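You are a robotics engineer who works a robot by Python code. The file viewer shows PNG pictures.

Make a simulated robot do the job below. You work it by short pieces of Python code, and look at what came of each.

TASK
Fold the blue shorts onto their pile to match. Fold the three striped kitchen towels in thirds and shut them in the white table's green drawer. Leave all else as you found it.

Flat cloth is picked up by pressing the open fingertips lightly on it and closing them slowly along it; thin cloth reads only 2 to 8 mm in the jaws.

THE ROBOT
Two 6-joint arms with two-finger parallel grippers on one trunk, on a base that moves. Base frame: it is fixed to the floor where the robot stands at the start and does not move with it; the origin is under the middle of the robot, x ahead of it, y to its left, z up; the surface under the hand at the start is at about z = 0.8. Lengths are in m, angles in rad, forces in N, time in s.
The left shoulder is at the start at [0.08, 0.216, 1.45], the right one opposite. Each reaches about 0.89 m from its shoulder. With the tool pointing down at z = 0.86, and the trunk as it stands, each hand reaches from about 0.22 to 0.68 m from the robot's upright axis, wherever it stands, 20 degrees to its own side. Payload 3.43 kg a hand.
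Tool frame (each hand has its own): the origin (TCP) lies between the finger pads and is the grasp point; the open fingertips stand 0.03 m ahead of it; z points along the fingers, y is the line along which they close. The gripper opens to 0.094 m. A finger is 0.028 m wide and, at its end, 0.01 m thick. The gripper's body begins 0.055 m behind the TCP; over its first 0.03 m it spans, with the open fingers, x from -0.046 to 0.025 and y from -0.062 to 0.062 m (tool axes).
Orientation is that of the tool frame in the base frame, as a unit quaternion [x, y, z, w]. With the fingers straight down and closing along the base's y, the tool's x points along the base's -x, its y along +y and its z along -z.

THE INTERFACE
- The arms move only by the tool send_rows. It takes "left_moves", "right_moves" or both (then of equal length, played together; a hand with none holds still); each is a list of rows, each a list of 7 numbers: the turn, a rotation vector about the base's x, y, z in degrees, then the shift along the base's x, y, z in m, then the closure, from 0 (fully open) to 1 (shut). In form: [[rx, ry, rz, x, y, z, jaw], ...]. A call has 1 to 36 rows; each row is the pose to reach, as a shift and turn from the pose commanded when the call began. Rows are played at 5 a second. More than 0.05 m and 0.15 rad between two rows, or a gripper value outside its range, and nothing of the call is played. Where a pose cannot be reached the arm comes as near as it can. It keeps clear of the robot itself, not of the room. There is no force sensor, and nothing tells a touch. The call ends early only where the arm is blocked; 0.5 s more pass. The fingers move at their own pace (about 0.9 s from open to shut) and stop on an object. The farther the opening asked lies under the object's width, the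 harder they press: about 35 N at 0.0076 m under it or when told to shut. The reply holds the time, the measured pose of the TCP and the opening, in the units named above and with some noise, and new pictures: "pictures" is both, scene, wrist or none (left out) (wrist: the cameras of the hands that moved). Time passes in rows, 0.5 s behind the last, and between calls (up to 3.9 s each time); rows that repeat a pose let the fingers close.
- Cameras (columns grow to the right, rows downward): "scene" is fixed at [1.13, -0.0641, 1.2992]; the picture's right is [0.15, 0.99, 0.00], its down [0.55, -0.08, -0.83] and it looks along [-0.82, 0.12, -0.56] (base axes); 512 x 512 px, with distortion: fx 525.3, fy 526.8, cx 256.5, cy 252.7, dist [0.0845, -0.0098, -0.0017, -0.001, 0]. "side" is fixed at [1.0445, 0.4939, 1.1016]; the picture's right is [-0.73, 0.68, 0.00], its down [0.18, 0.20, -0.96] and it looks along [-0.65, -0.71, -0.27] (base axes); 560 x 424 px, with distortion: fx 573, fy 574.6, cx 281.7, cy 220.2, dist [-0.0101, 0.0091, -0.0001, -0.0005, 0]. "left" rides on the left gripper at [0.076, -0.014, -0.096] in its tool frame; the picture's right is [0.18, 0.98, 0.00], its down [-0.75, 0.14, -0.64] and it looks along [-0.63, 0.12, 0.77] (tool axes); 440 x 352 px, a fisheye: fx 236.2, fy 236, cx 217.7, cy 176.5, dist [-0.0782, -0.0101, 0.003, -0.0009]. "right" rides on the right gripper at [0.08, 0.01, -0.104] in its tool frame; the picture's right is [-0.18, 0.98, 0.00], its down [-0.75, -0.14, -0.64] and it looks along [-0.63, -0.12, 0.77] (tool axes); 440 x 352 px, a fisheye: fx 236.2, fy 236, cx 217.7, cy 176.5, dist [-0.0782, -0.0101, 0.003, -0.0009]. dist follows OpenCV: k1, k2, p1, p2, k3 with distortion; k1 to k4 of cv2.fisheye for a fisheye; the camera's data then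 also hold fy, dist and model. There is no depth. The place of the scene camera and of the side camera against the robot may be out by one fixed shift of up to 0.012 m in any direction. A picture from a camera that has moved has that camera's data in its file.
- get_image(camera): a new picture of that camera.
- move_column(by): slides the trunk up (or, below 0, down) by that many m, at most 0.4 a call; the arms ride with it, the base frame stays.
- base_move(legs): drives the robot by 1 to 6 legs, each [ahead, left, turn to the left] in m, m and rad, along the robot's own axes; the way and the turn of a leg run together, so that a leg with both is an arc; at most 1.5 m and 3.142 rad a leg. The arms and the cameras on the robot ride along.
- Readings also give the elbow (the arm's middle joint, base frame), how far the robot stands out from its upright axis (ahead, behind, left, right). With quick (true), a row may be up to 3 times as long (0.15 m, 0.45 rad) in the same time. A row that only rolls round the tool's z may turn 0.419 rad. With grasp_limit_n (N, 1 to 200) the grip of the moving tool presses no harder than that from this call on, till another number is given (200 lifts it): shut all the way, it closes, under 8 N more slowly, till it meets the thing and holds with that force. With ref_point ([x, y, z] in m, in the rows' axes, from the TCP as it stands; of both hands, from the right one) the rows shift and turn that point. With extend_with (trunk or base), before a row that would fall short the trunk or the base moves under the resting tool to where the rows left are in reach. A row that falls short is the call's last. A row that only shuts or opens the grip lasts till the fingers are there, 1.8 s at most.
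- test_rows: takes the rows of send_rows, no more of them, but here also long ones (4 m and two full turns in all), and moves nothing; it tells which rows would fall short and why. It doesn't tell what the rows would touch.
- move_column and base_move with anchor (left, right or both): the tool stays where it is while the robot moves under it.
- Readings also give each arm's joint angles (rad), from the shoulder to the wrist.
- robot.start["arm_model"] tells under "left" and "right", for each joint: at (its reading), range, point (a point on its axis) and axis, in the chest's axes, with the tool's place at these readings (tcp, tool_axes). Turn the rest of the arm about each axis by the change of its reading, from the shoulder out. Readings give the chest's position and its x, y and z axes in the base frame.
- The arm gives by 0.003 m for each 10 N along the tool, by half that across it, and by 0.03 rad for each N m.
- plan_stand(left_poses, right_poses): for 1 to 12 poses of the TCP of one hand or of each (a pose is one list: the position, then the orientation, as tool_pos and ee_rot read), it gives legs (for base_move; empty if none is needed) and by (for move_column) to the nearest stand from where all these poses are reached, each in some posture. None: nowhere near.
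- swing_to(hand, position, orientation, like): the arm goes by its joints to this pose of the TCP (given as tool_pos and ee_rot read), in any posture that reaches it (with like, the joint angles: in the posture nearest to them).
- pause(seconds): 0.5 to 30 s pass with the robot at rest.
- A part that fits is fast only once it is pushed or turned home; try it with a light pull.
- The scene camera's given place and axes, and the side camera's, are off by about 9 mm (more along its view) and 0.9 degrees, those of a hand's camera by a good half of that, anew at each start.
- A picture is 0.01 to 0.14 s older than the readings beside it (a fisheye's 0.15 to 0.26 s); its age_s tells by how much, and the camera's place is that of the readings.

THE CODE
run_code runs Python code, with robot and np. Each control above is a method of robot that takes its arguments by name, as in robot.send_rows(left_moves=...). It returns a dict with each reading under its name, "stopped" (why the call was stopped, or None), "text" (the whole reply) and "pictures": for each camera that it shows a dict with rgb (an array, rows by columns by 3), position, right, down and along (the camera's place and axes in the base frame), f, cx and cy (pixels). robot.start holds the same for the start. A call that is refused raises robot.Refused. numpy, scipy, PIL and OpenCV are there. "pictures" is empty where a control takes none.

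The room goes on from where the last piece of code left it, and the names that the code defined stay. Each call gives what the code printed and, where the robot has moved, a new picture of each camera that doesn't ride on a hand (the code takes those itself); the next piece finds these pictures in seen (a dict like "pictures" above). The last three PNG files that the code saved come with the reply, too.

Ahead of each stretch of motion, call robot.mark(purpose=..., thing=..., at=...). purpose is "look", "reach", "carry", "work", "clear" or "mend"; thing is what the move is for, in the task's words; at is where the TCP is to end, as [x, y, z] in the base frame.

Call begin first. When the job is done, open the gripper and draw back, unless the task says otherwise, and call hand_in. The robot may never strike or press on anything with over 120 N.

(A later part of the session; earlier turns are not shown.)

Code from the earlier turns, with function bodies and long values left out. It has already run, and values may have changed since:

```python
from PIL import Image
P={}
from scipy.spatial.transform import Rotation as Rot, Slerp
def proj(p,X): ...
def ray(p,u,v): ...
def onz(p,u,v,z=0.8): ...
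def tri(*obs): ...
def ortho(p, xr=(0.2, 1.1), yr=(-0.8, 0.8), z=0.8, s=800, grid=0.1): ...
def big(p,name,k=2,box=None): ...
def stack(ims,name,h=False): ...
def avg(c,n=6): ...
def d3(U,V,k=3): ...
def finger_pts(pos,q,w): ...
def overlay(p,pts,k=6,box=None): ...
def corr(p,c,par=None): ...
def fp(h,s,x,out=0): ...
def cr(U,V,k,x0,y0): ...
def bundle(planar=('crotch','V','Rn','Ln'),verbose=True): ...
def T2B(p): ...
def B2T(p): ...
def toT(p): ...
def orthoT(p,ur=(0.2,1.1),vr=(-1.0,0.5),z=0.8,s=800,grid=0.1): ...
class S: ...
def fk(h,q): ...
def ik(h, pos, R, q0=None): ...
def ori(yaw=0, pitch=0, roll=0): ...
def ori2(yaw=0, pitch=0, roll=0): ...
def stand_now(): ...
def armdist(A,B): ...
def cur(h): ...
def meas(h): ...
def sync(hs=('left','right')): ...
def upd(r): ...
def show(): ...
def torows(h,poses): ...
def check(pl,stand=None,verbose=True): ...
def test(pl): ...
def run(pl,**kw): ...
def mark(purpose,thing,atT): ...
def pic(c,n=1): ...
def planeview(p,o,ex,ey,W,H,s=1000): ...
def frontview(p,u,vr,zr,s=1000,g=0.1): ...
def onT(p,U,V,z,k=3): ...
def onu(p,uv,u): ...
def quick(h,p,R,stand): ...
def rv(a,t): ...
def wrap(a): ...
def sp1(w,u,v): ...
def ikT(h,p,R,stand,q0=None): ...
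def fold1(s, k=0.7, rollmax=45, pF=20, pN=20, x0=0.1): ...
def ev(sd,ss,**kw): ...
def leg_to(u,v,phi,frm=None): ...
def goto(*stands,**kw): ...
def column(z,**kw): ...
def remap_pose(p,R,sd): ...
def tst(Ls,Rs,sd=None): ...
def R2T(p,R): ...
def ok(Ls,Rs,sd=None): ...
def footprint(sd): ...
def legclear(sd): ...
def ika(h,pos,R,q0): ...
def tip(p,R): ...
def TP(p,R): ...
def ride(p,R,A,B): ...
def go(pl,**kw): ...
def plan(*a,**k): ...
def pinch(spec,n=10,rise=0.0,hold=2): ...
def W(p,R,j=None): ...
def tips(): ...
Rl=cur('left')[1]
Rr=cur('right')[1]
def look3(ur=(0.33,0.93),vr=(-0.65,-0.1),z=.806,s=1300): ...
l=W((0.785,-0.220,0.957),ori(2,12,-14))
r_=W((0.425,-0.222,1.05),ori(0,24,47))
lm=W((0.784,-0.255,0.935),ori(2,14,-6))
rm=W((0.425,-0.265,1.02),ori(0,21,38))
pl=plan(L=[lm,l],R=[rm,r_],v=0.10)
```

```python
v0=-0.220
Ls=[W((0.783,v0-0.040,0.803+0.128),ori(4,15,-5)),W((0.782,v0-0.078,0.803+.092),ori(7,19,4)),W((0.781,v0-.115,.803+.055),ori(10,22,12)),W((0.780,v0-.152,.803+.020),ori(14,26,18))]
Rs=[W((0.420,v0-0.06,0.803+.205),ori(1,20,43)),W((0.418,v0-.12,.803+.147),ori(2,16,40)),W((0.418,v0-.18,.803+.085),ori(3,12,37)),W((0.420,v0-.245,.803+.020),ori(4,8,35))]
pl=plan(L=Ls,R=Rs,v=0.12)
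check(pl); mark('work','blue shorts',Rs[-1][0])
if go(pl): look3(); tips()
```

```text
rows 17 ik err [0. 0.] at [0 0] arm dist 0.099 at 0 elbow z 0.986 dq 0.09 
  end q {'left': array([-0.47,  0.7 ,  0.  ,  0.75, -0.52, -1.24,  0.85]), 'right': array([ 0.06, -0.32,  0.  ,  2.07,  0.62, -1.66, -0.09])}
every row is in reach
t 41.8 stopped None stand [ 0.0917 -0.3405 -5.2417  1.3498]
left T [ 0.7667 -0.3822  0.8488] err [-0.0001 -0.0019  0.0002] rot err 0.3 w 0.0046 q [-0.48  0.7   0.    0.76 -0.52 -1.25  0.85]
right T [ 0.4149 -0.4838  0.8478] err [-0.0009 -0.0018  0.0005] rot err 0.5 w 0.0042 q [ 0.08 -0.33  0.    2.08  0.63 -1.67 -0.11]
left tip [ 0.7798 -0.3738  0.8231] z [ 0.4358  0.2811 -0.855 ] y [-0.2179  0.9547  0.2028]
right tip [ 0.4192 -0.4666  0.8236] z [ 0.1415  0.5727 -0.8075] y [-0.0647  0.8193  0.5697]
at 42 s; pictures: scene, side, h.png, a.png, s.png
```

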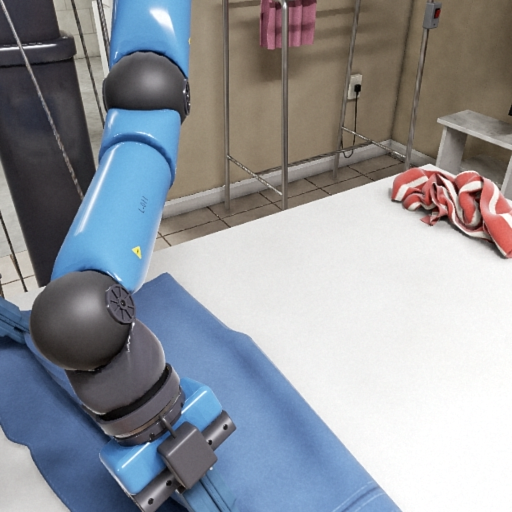

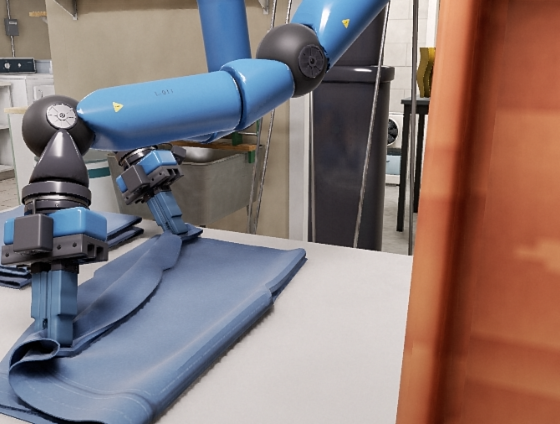

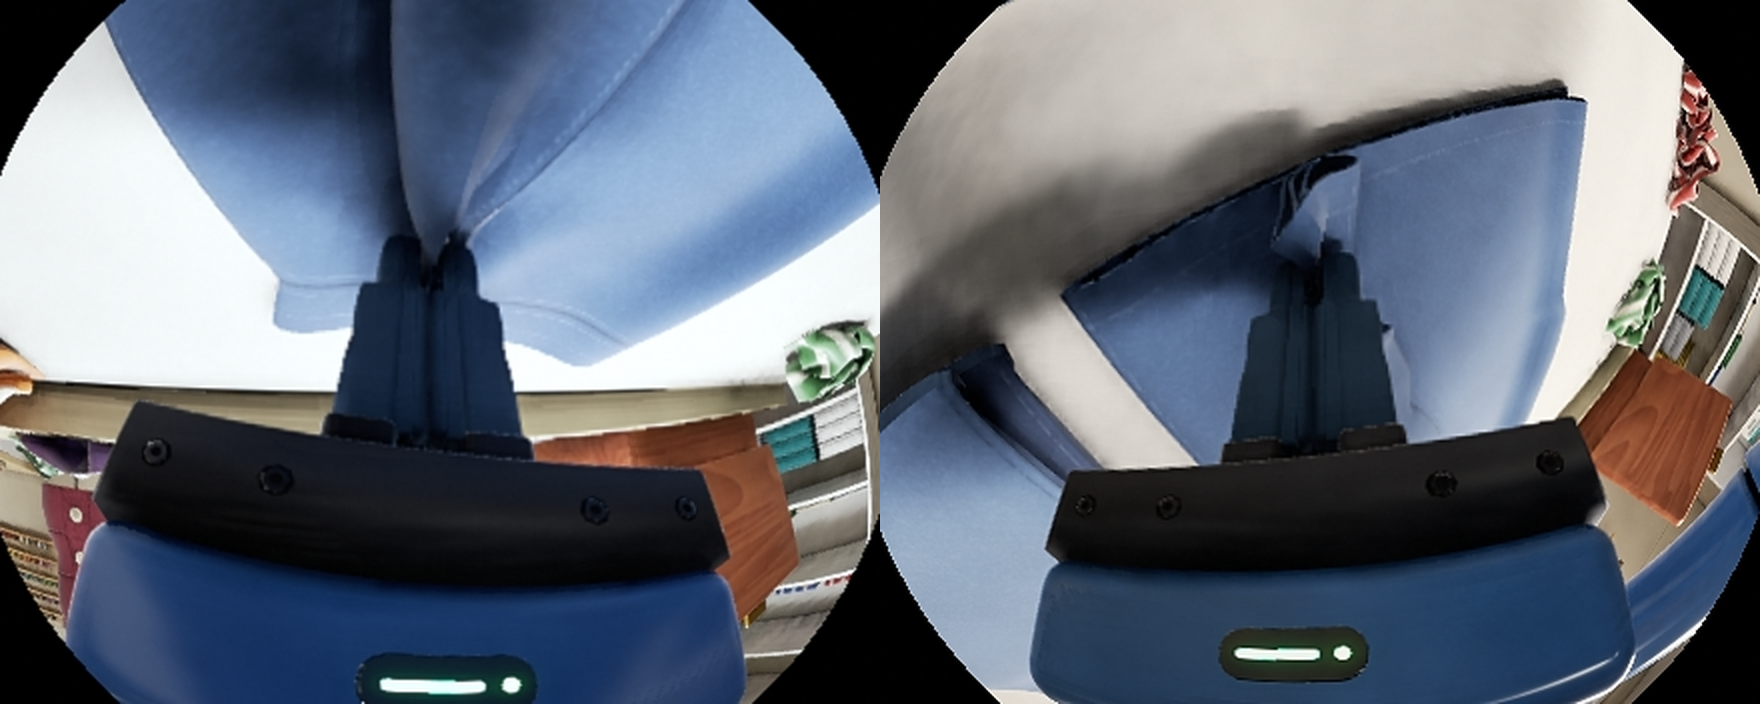

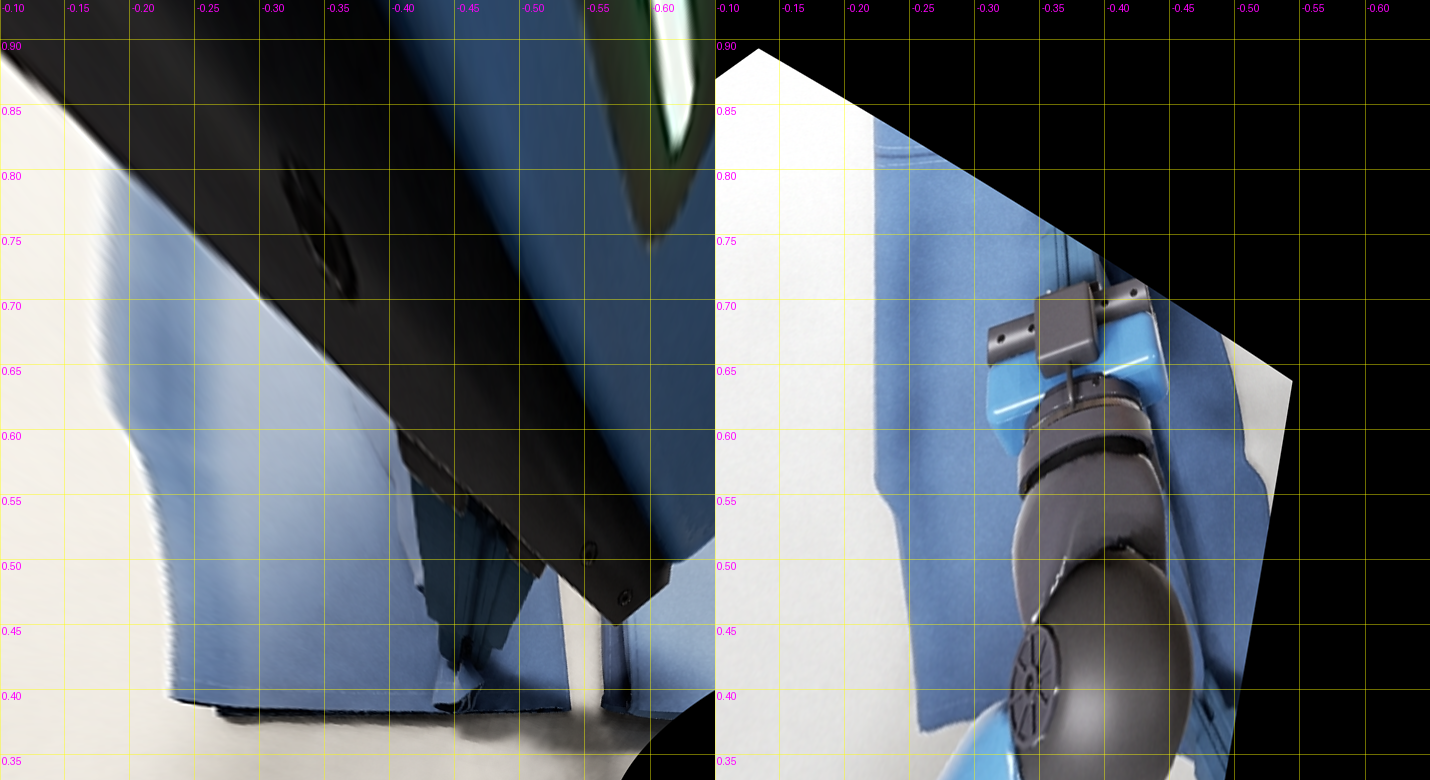

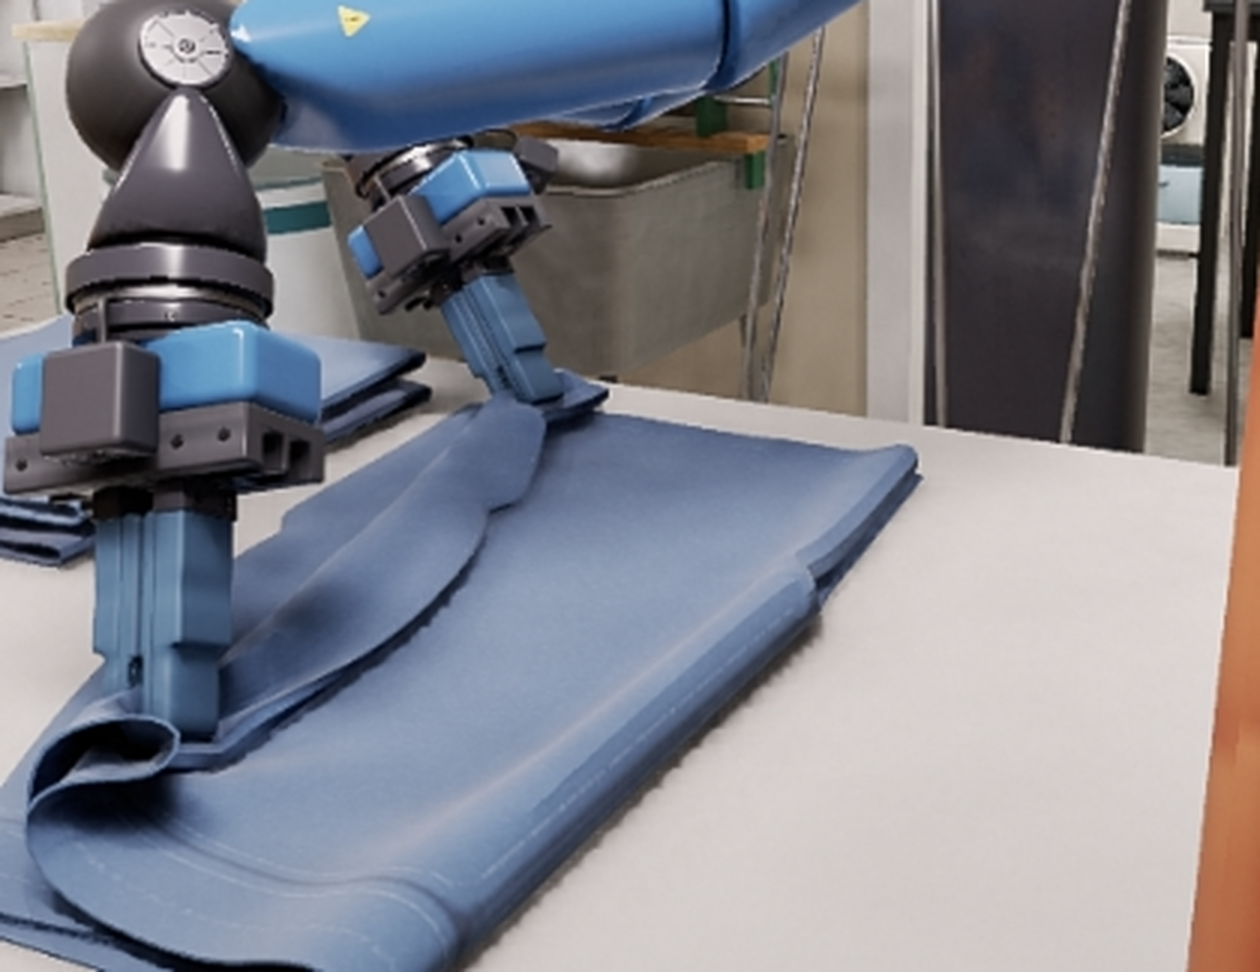

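```python
def Jw(w): return 1-w/0.094
Ls=[W((0.780,-0.378,0.822),ori(14,25,10),Jw(.028)),W((0.780,-0.405,0.820),ori(14,24,0)),W((0.780,-0.44,0.820),ori(14,24,-6)),W((0.765,-0.445,0.875),ori(10,20,-6))]
Rs=[W((0.420,-0.474,0.821),ori(4,6,20),Jw(.028)),W((0.421,-0.50,0.816),ori(4,3,4)),W((0.421,-0.532,0.815),ori(4,2,-5)),W((0.425,-0.535,0.875),ori(4,10,-5))]
pl=plan(L=Ls,R=Rs,v=[.05,.05,.05,.12],w=.45)
check(pl); mark('clear','blue shorts',Rs[-1][0])
if go(pl): look3(); tips()
```

```text
rows 15 ik err [0. 0.] at [0 0] arm dist 0.221 at 10 elbow z 0.989 dq 0.09 
  end q {'left': array([-0.44,  0.66,  0.  ,  1.05, -0.09, -1.36,  0.73]), 'right': array([-0.29, -0.27,  0.  ,  2.32, -0.13, -1.9 ,  0.07])}
every row is in reach
t 45.3 stopped None stand [ 0.0917 -0.3405 -5.2417  1.3498]
left T [ 0.7545 -0.444   0.903 ] err [-0.0003 -0.002  -0.    ] rot err 0.1 w 0.0277 q [-0.45  0.66  0.    1.05 -0.1  -1.36  0.74]
right T [ 0.4189 -0.5344  0.9051] err [-0.0009 -0.002   0.0007] rot err 0.3 w 0.0281 q [-0.27 -0.28  0.    2.34 -0.12 -1.9   0.05]
left tip [ 0.7647 -0.4469  0.875 ] z [ 0.342  -0.0967 -0.9347] y [-0.1653  0.973  -0.1612]
right tip [ 0.4241 -0.5368  0.8756] z [ 0.1724 -0.0805 -0.9817] y [-0.071   0.9931 -0.0939]
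at 45 s; pictures: scene, side, h.png, a.png, s.png
```

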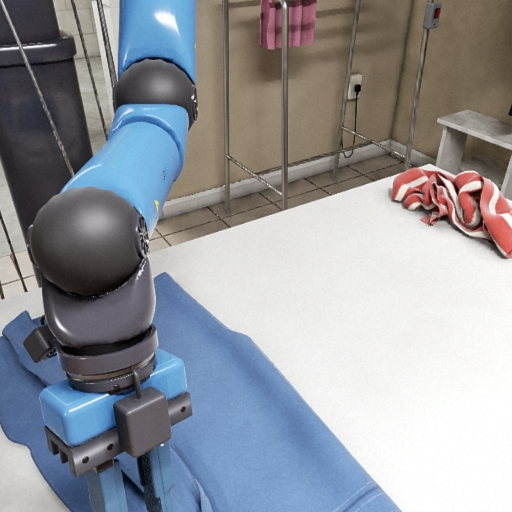

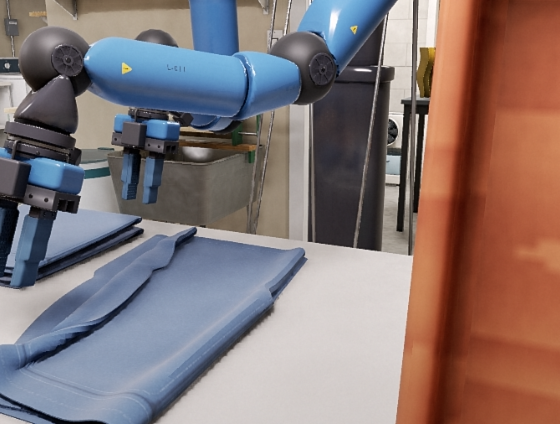

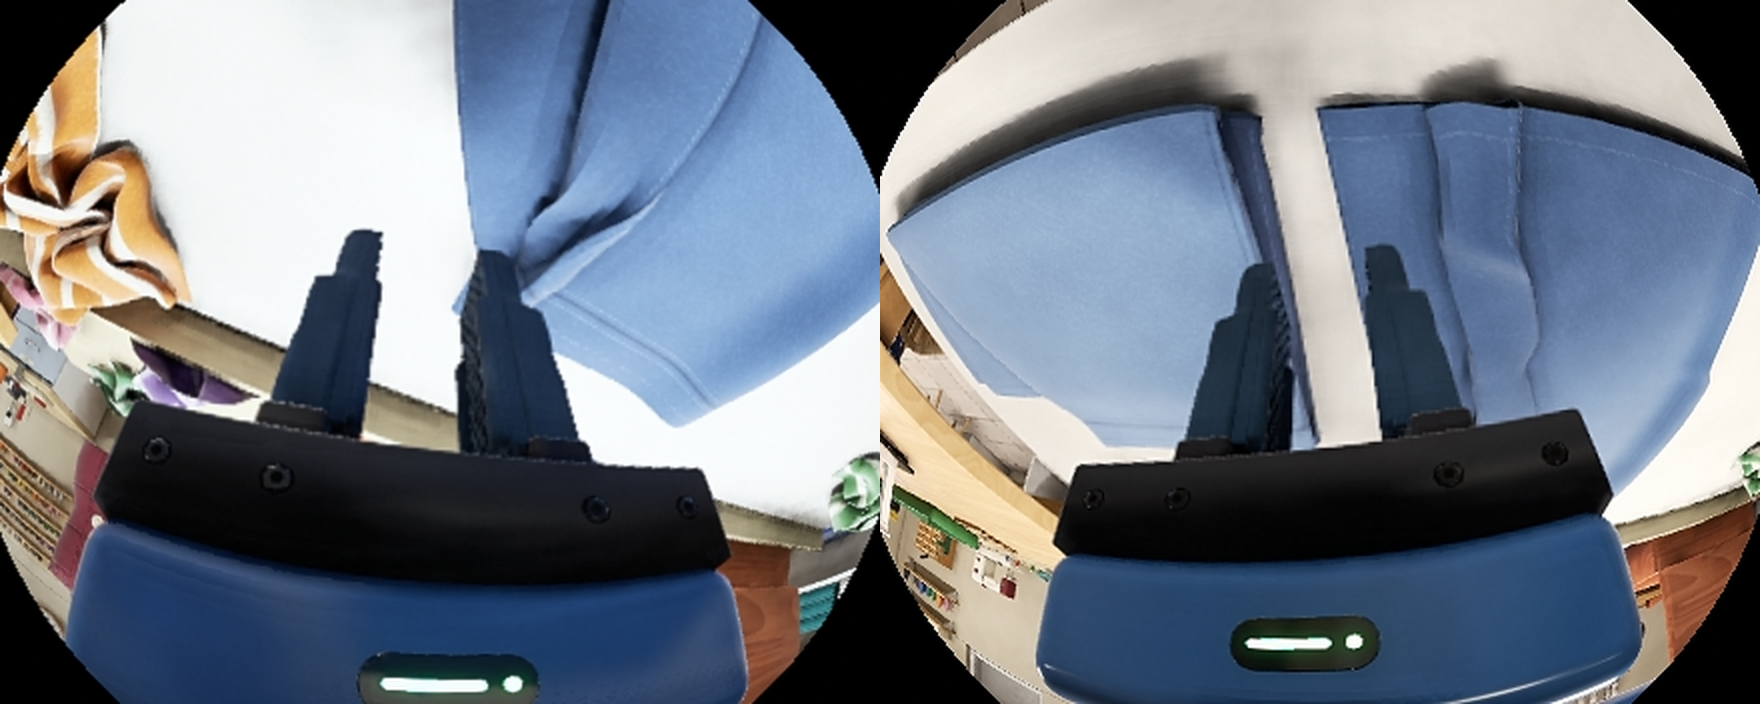

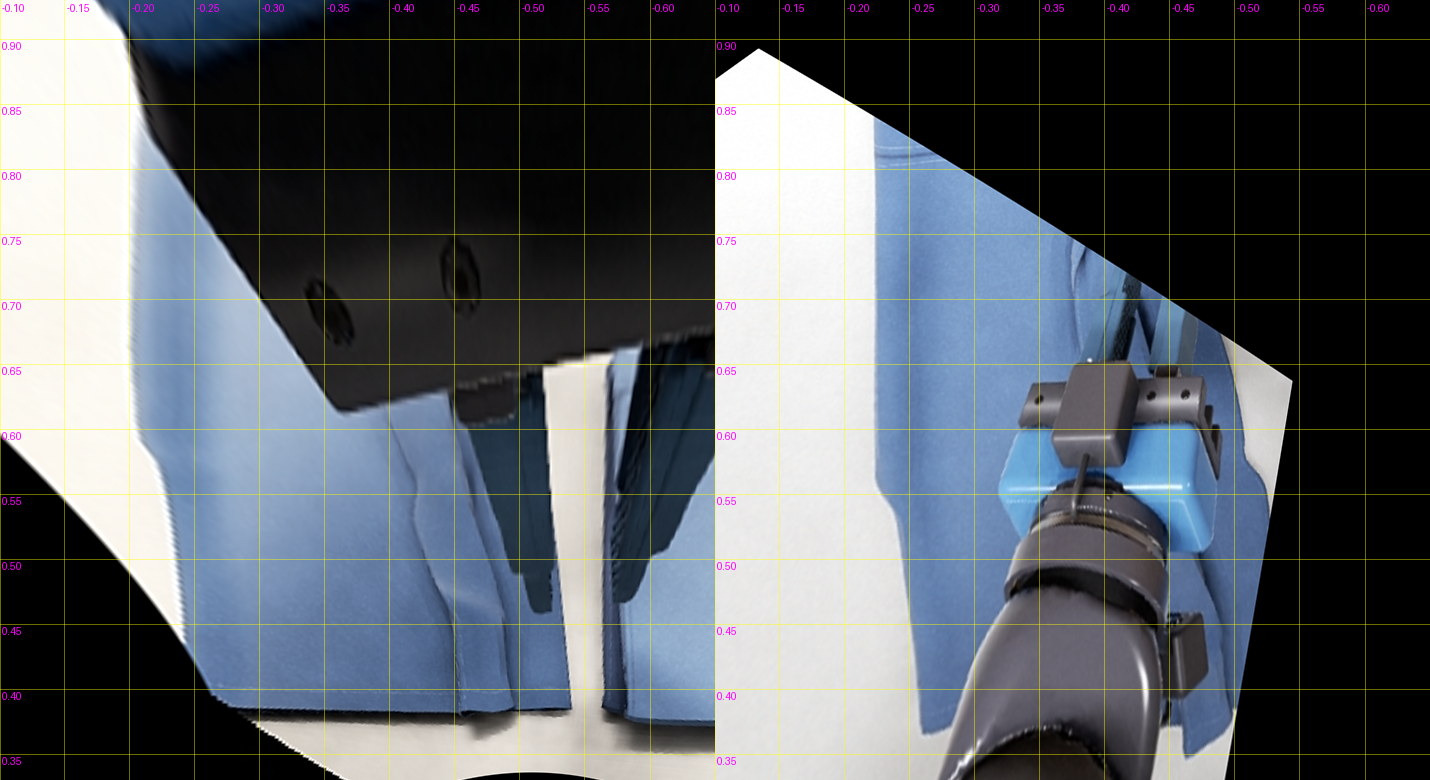

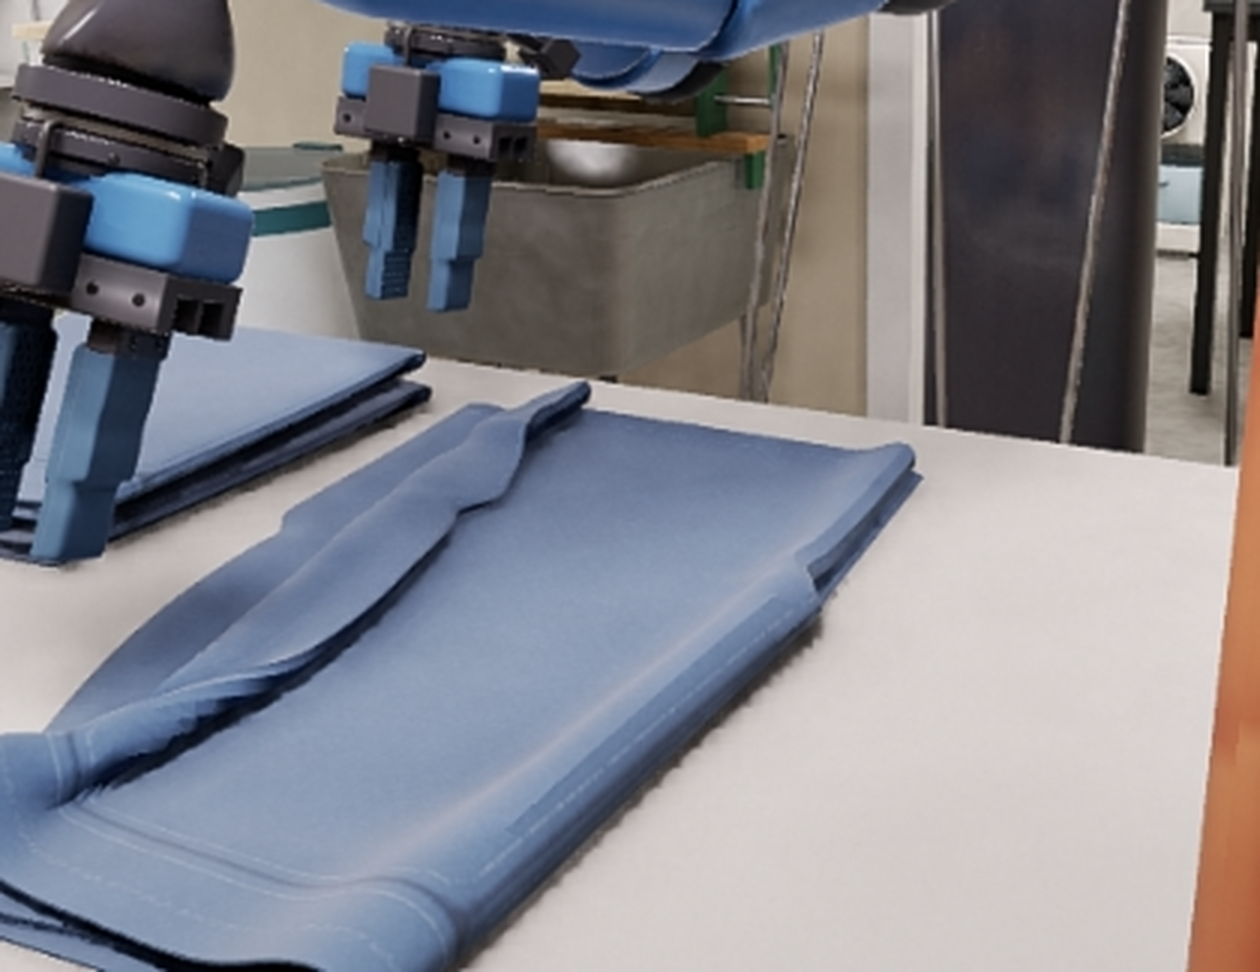

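```python
stack([orthoT(P['left'],(0.35,0.92),(-0.6,-0.2),.814,1600,.05),orthoT(P['right'],(0.35,0.92),(-0.6,-0.2),.814,1600,.05),orthoT(P['side'],(0.35,0.92),(-0.6,-0.2),.814,1600,.05)],'a.png',True)
```

```text
at 45 s; pictures: a.png
```

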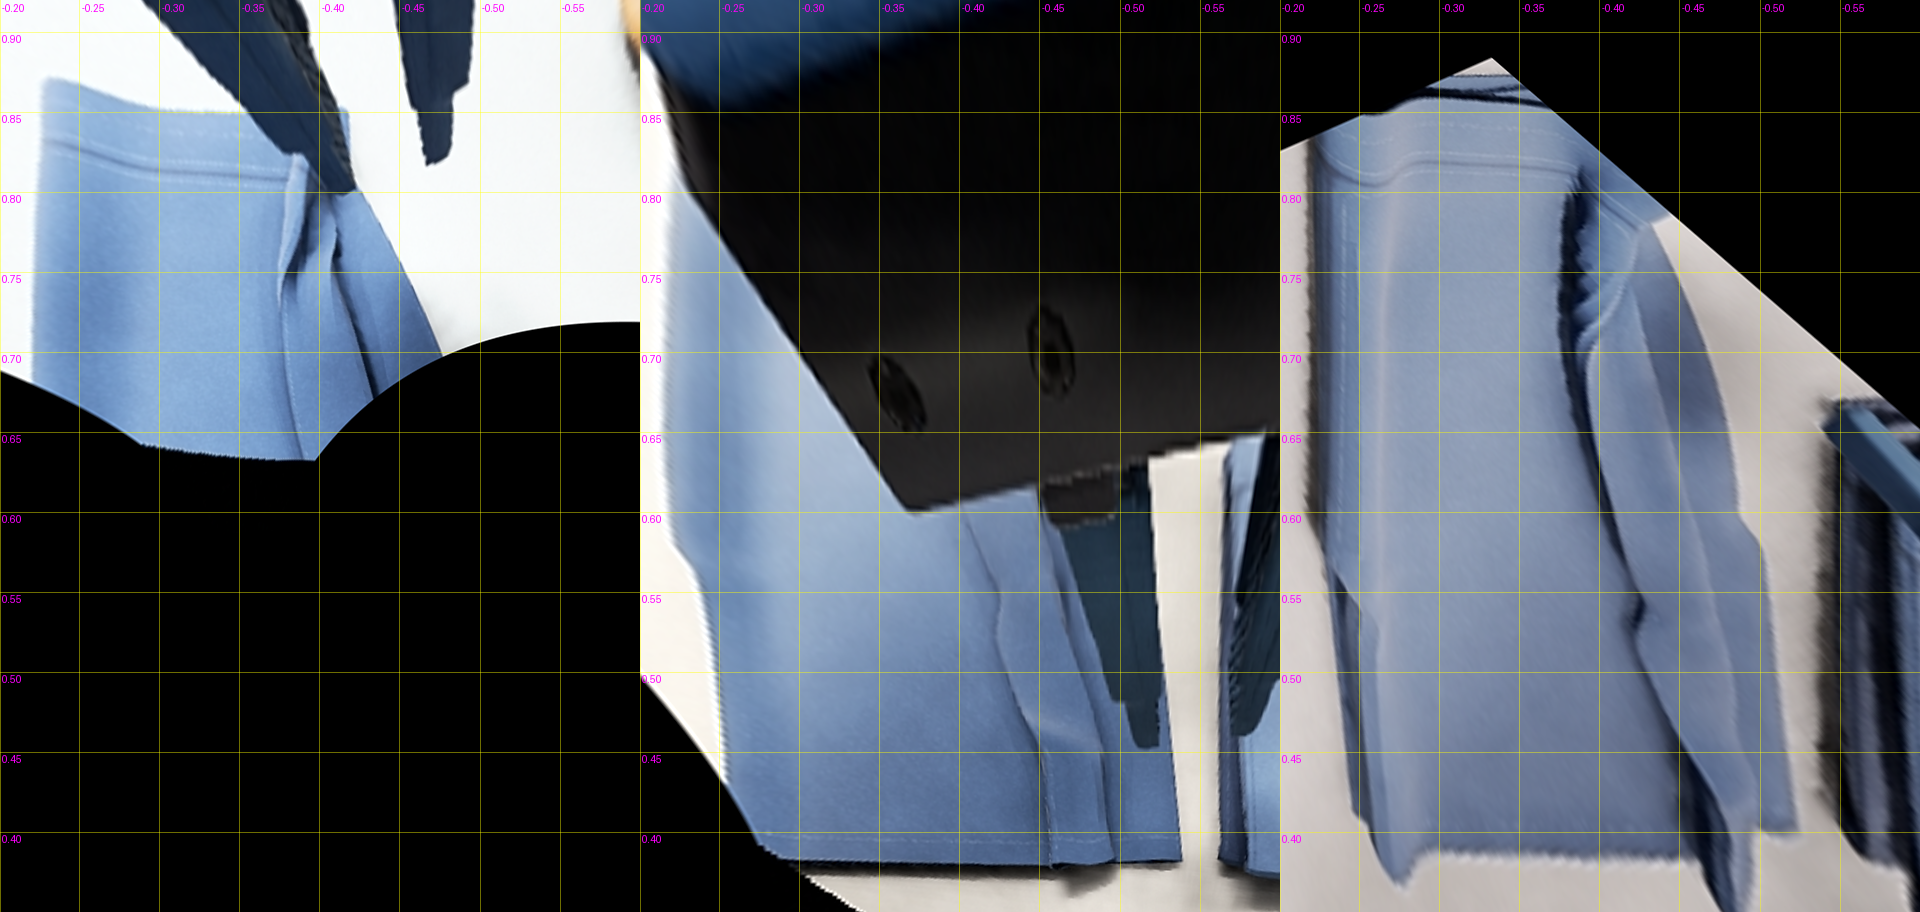

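```python
RL=ori(-80); RR=ori(102)
Ls=[W((0.70,-0.38,0.865),ori(-45,8,0),0.2),W((0.66,-0.352,0.835),RL,0),W((0.66,-0.352,0.8075),RL,0)]
Rs=[W((0.45,-0.45,0.865),ori(60,6,0),0.2),W((0.47,-0.40,0.835),RR,0),W((0.47,-0.40,0.8075),RR,0)]
print(tst([Ls[1],W((0.655,-0.48,0.808),RL,0)],[Rs[1],W((0.467,-0.523,0.808),RR,0)]))
pl=plan(L=Ls,R=Rs,v=[.15,.12,.05],w=.7)
check(pl); mark('mend','blue shorts',Rs[-1][0])
if go(pl): look3(); tips()
```

```text
every row is in reach
rows 18 ik err [0. 0.] at [0 0] arm dist 0.124 at 16 elbow z 0.986 dq 0.15 
  end q {'left': array([-0.35,  0.47,  0.  ,  1.21,  0.  , -1.68, -0.96]), 'right': array([-0.56,  0.02,  0.  ,  1.84,  0.  , -1.86, -1.31])}
every row is in reach
t 49.2 stopped None stand [ 0.0917 -0.3405 -5.2417  1.3498]
left T [ 0.6604 -0.3544  0.8374] err [ 0.0004 -0.0024 -0.0001] rot err 0.3 w 0.0935 q [-0.35  0.47  0.    1.22 -0.   -1.68 -0.95]
right T [ 0.4699 -0.4018  0.8385] err [-0.0001 -0.0018  0.001 ] rot err 0.3 w 0.0939 q [-0.56  0.01  0.    1.86  0.   -1.87 -1.32]
left tip [ 0.6605 -0.3543  0.8074] z [ 0.0031  0.0025 -1.    ] y [0.9844 0.1758 0.0035]
right tip [ 0.4697 -0.4018  0.8085] z [-0.0044 -0.001  -1.    ] y [-0.9782 -0.2074  0.0045]
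at 49 s; pictures: scene, side, h.png, a.png, s.png
```

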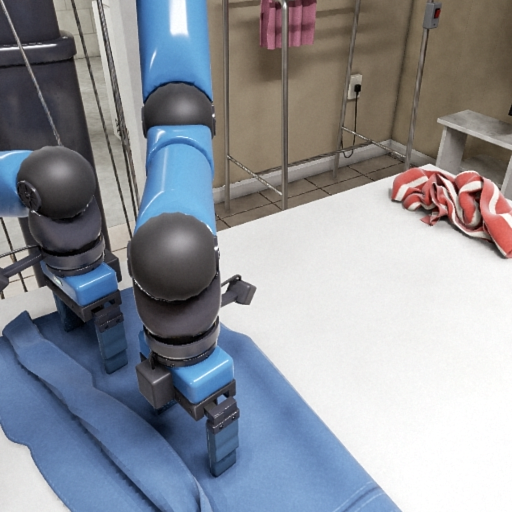

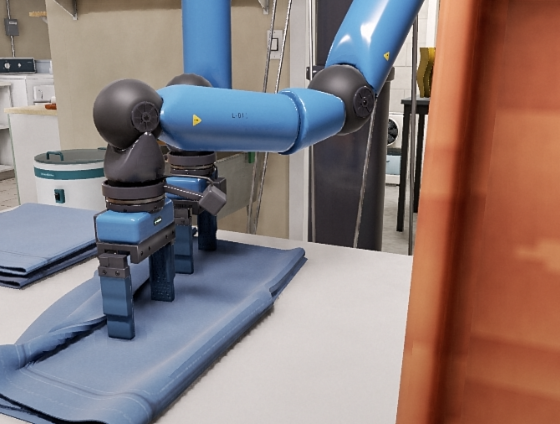

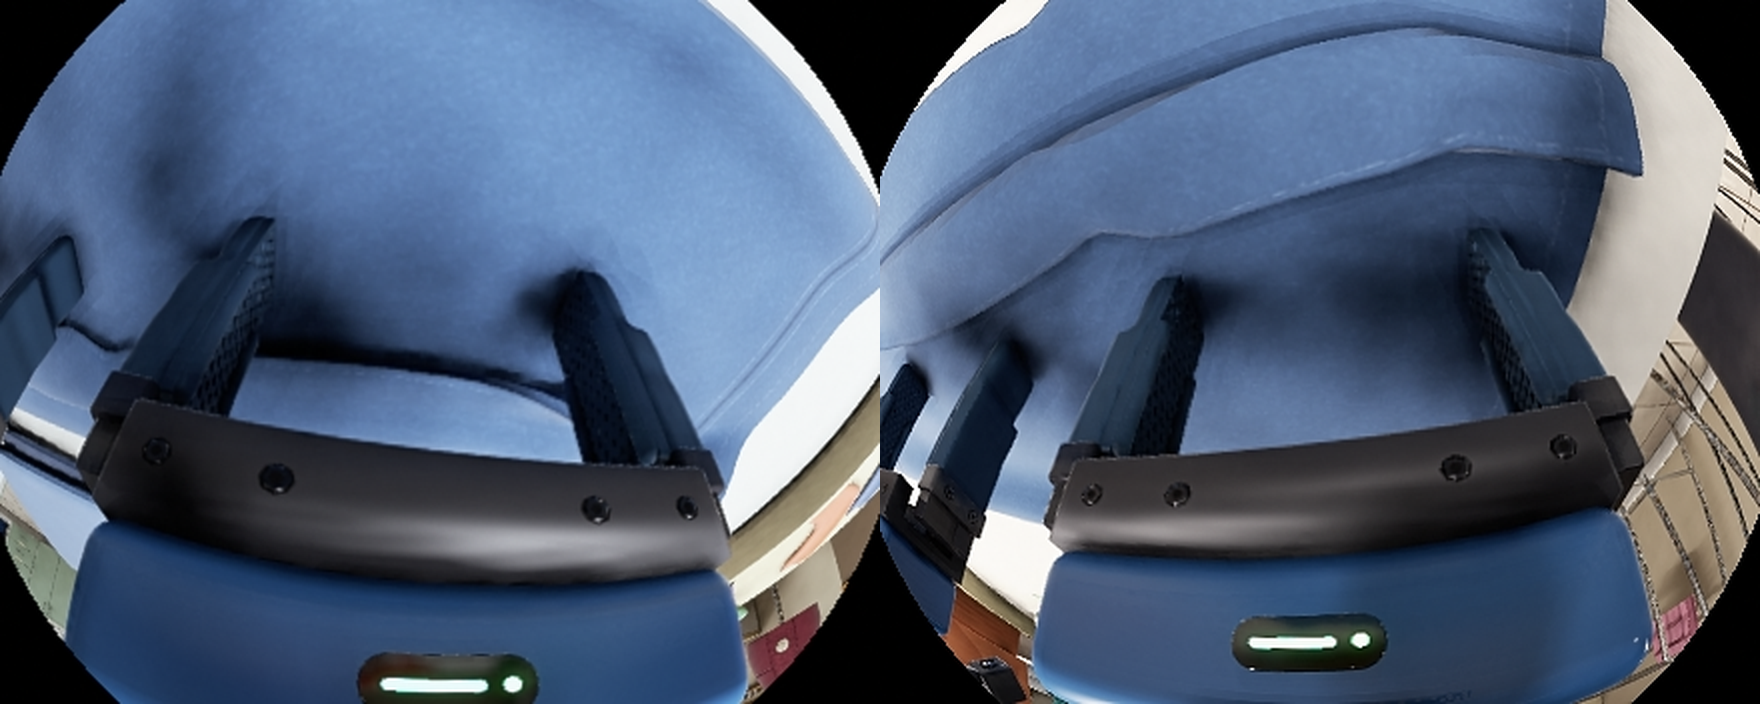

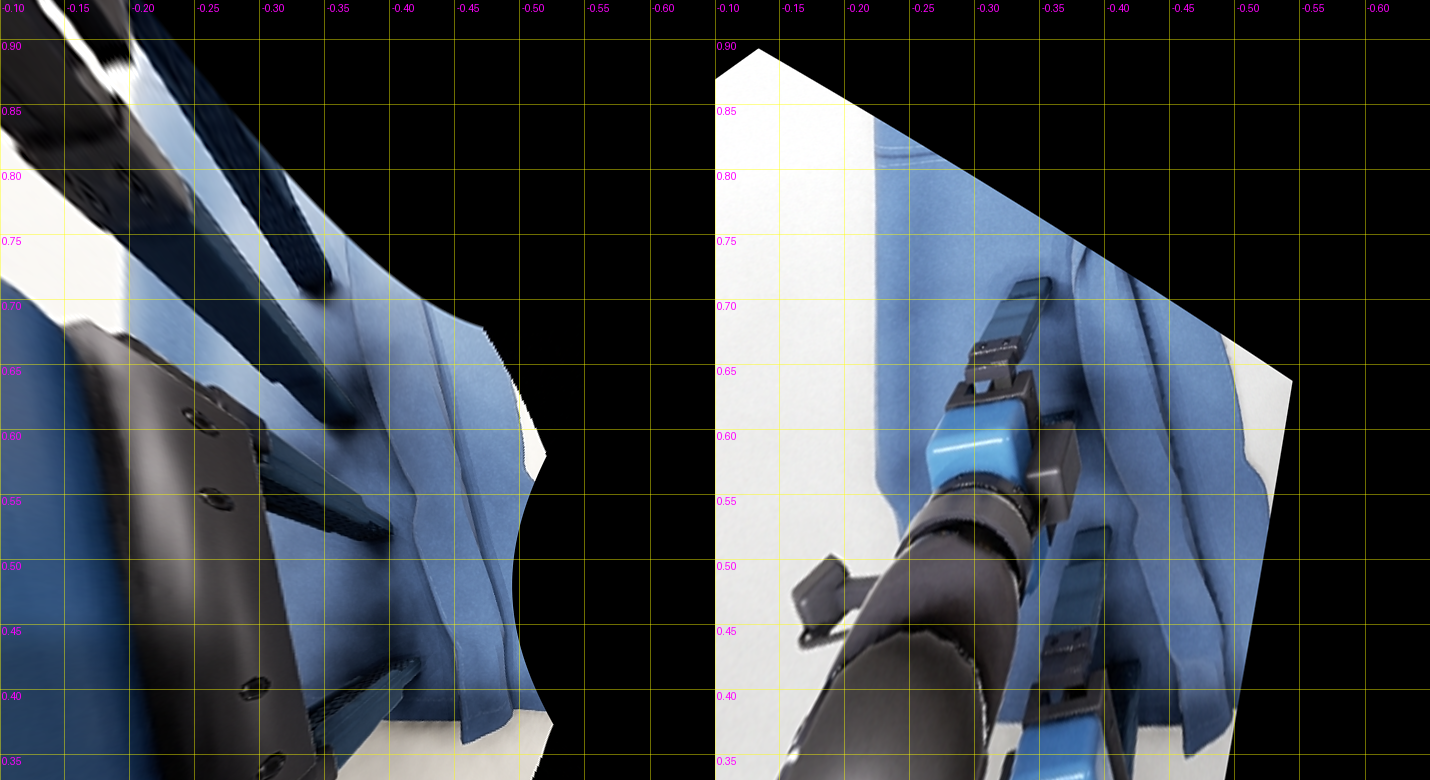

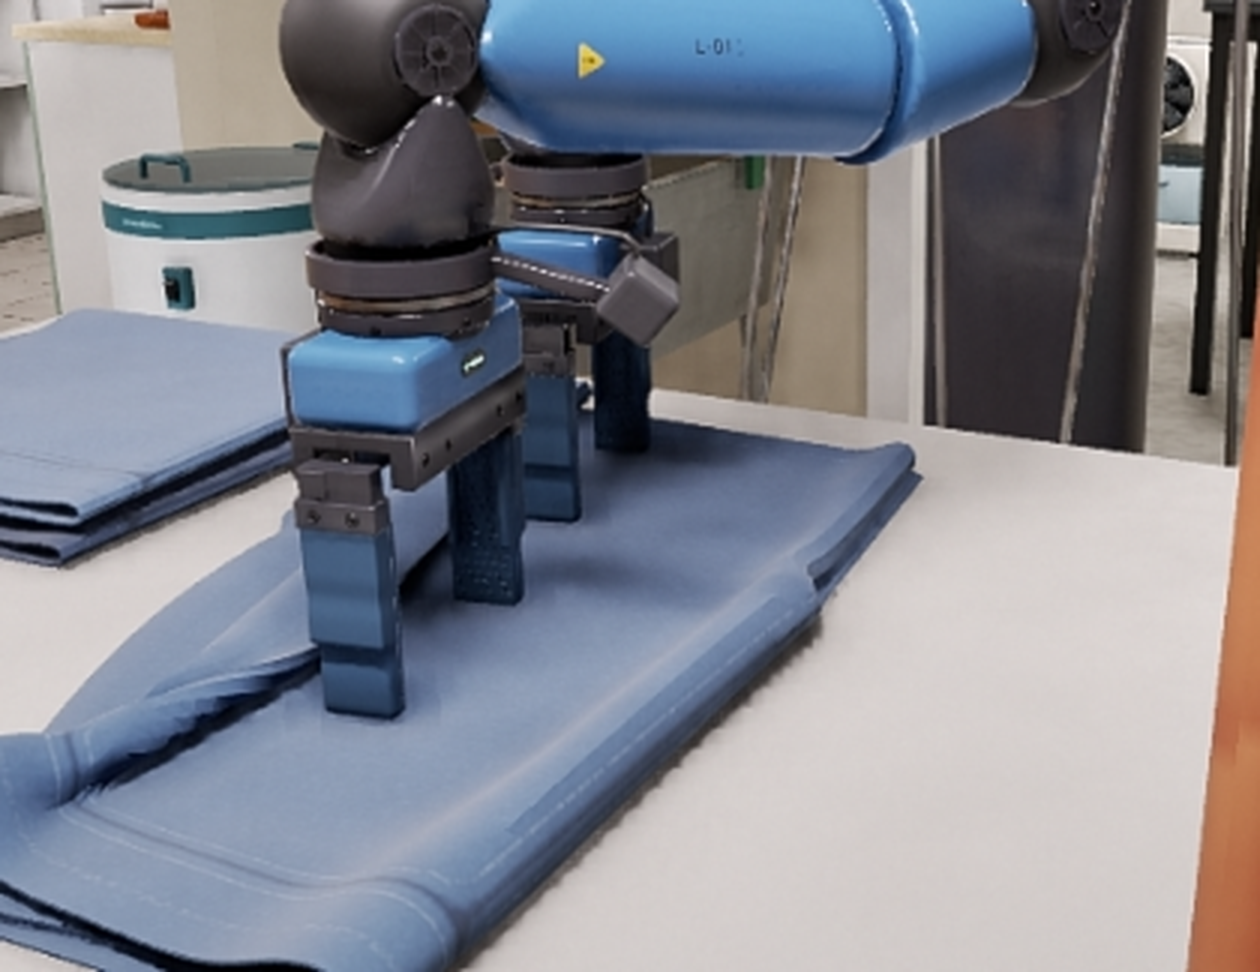

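```python
pl=plan(L=[W((0.66,-0.358,0.8088),RL),W((0.658,-0.42,0.8088),RL)],R=[W((0.47,-0.406,0.8090),RR),W((0.469,-0.468,0.8090),RR)],v=0.06,smooth=.1)
mark('mend','blue shorts',(0.467,-0.523,0.839))
if go(pl): look3(); tips()
```

```text
every row is in reach
t 51.1 stopped None stand [ 0.0917 -0.3405 -5.2417  1.3498]
left T [ 0.658  -0.4223  0.8388] err [-0.     -0.0023  0.    ] rot err 0.3 w 0.0935 q [-0.47  0.58  0.    1.04 -0.   -1.62 -0.83]
right T [ 0.4682 -0.4702  0.8391] err [-0.0008 -0.0022  0.0001] rot err 0.3 w 0.0939 q [-0.37 -0.07  0.    1.94  0.   -1.87 -1.5 ]
left tip [ 0.6581 -0.4222  0.8088] z [ 0.0031  0.0025 -1.    ] y [0.9844 0.1758 0.0035]
right tip [ 0.4681 -0.4702  0.8091] z [-0.0044 -0.001  -1.    ] y [-0.9782 -0.2074  0.0045]
at 51 s; pictures: scene, side, h.png, a.png, s.png
```

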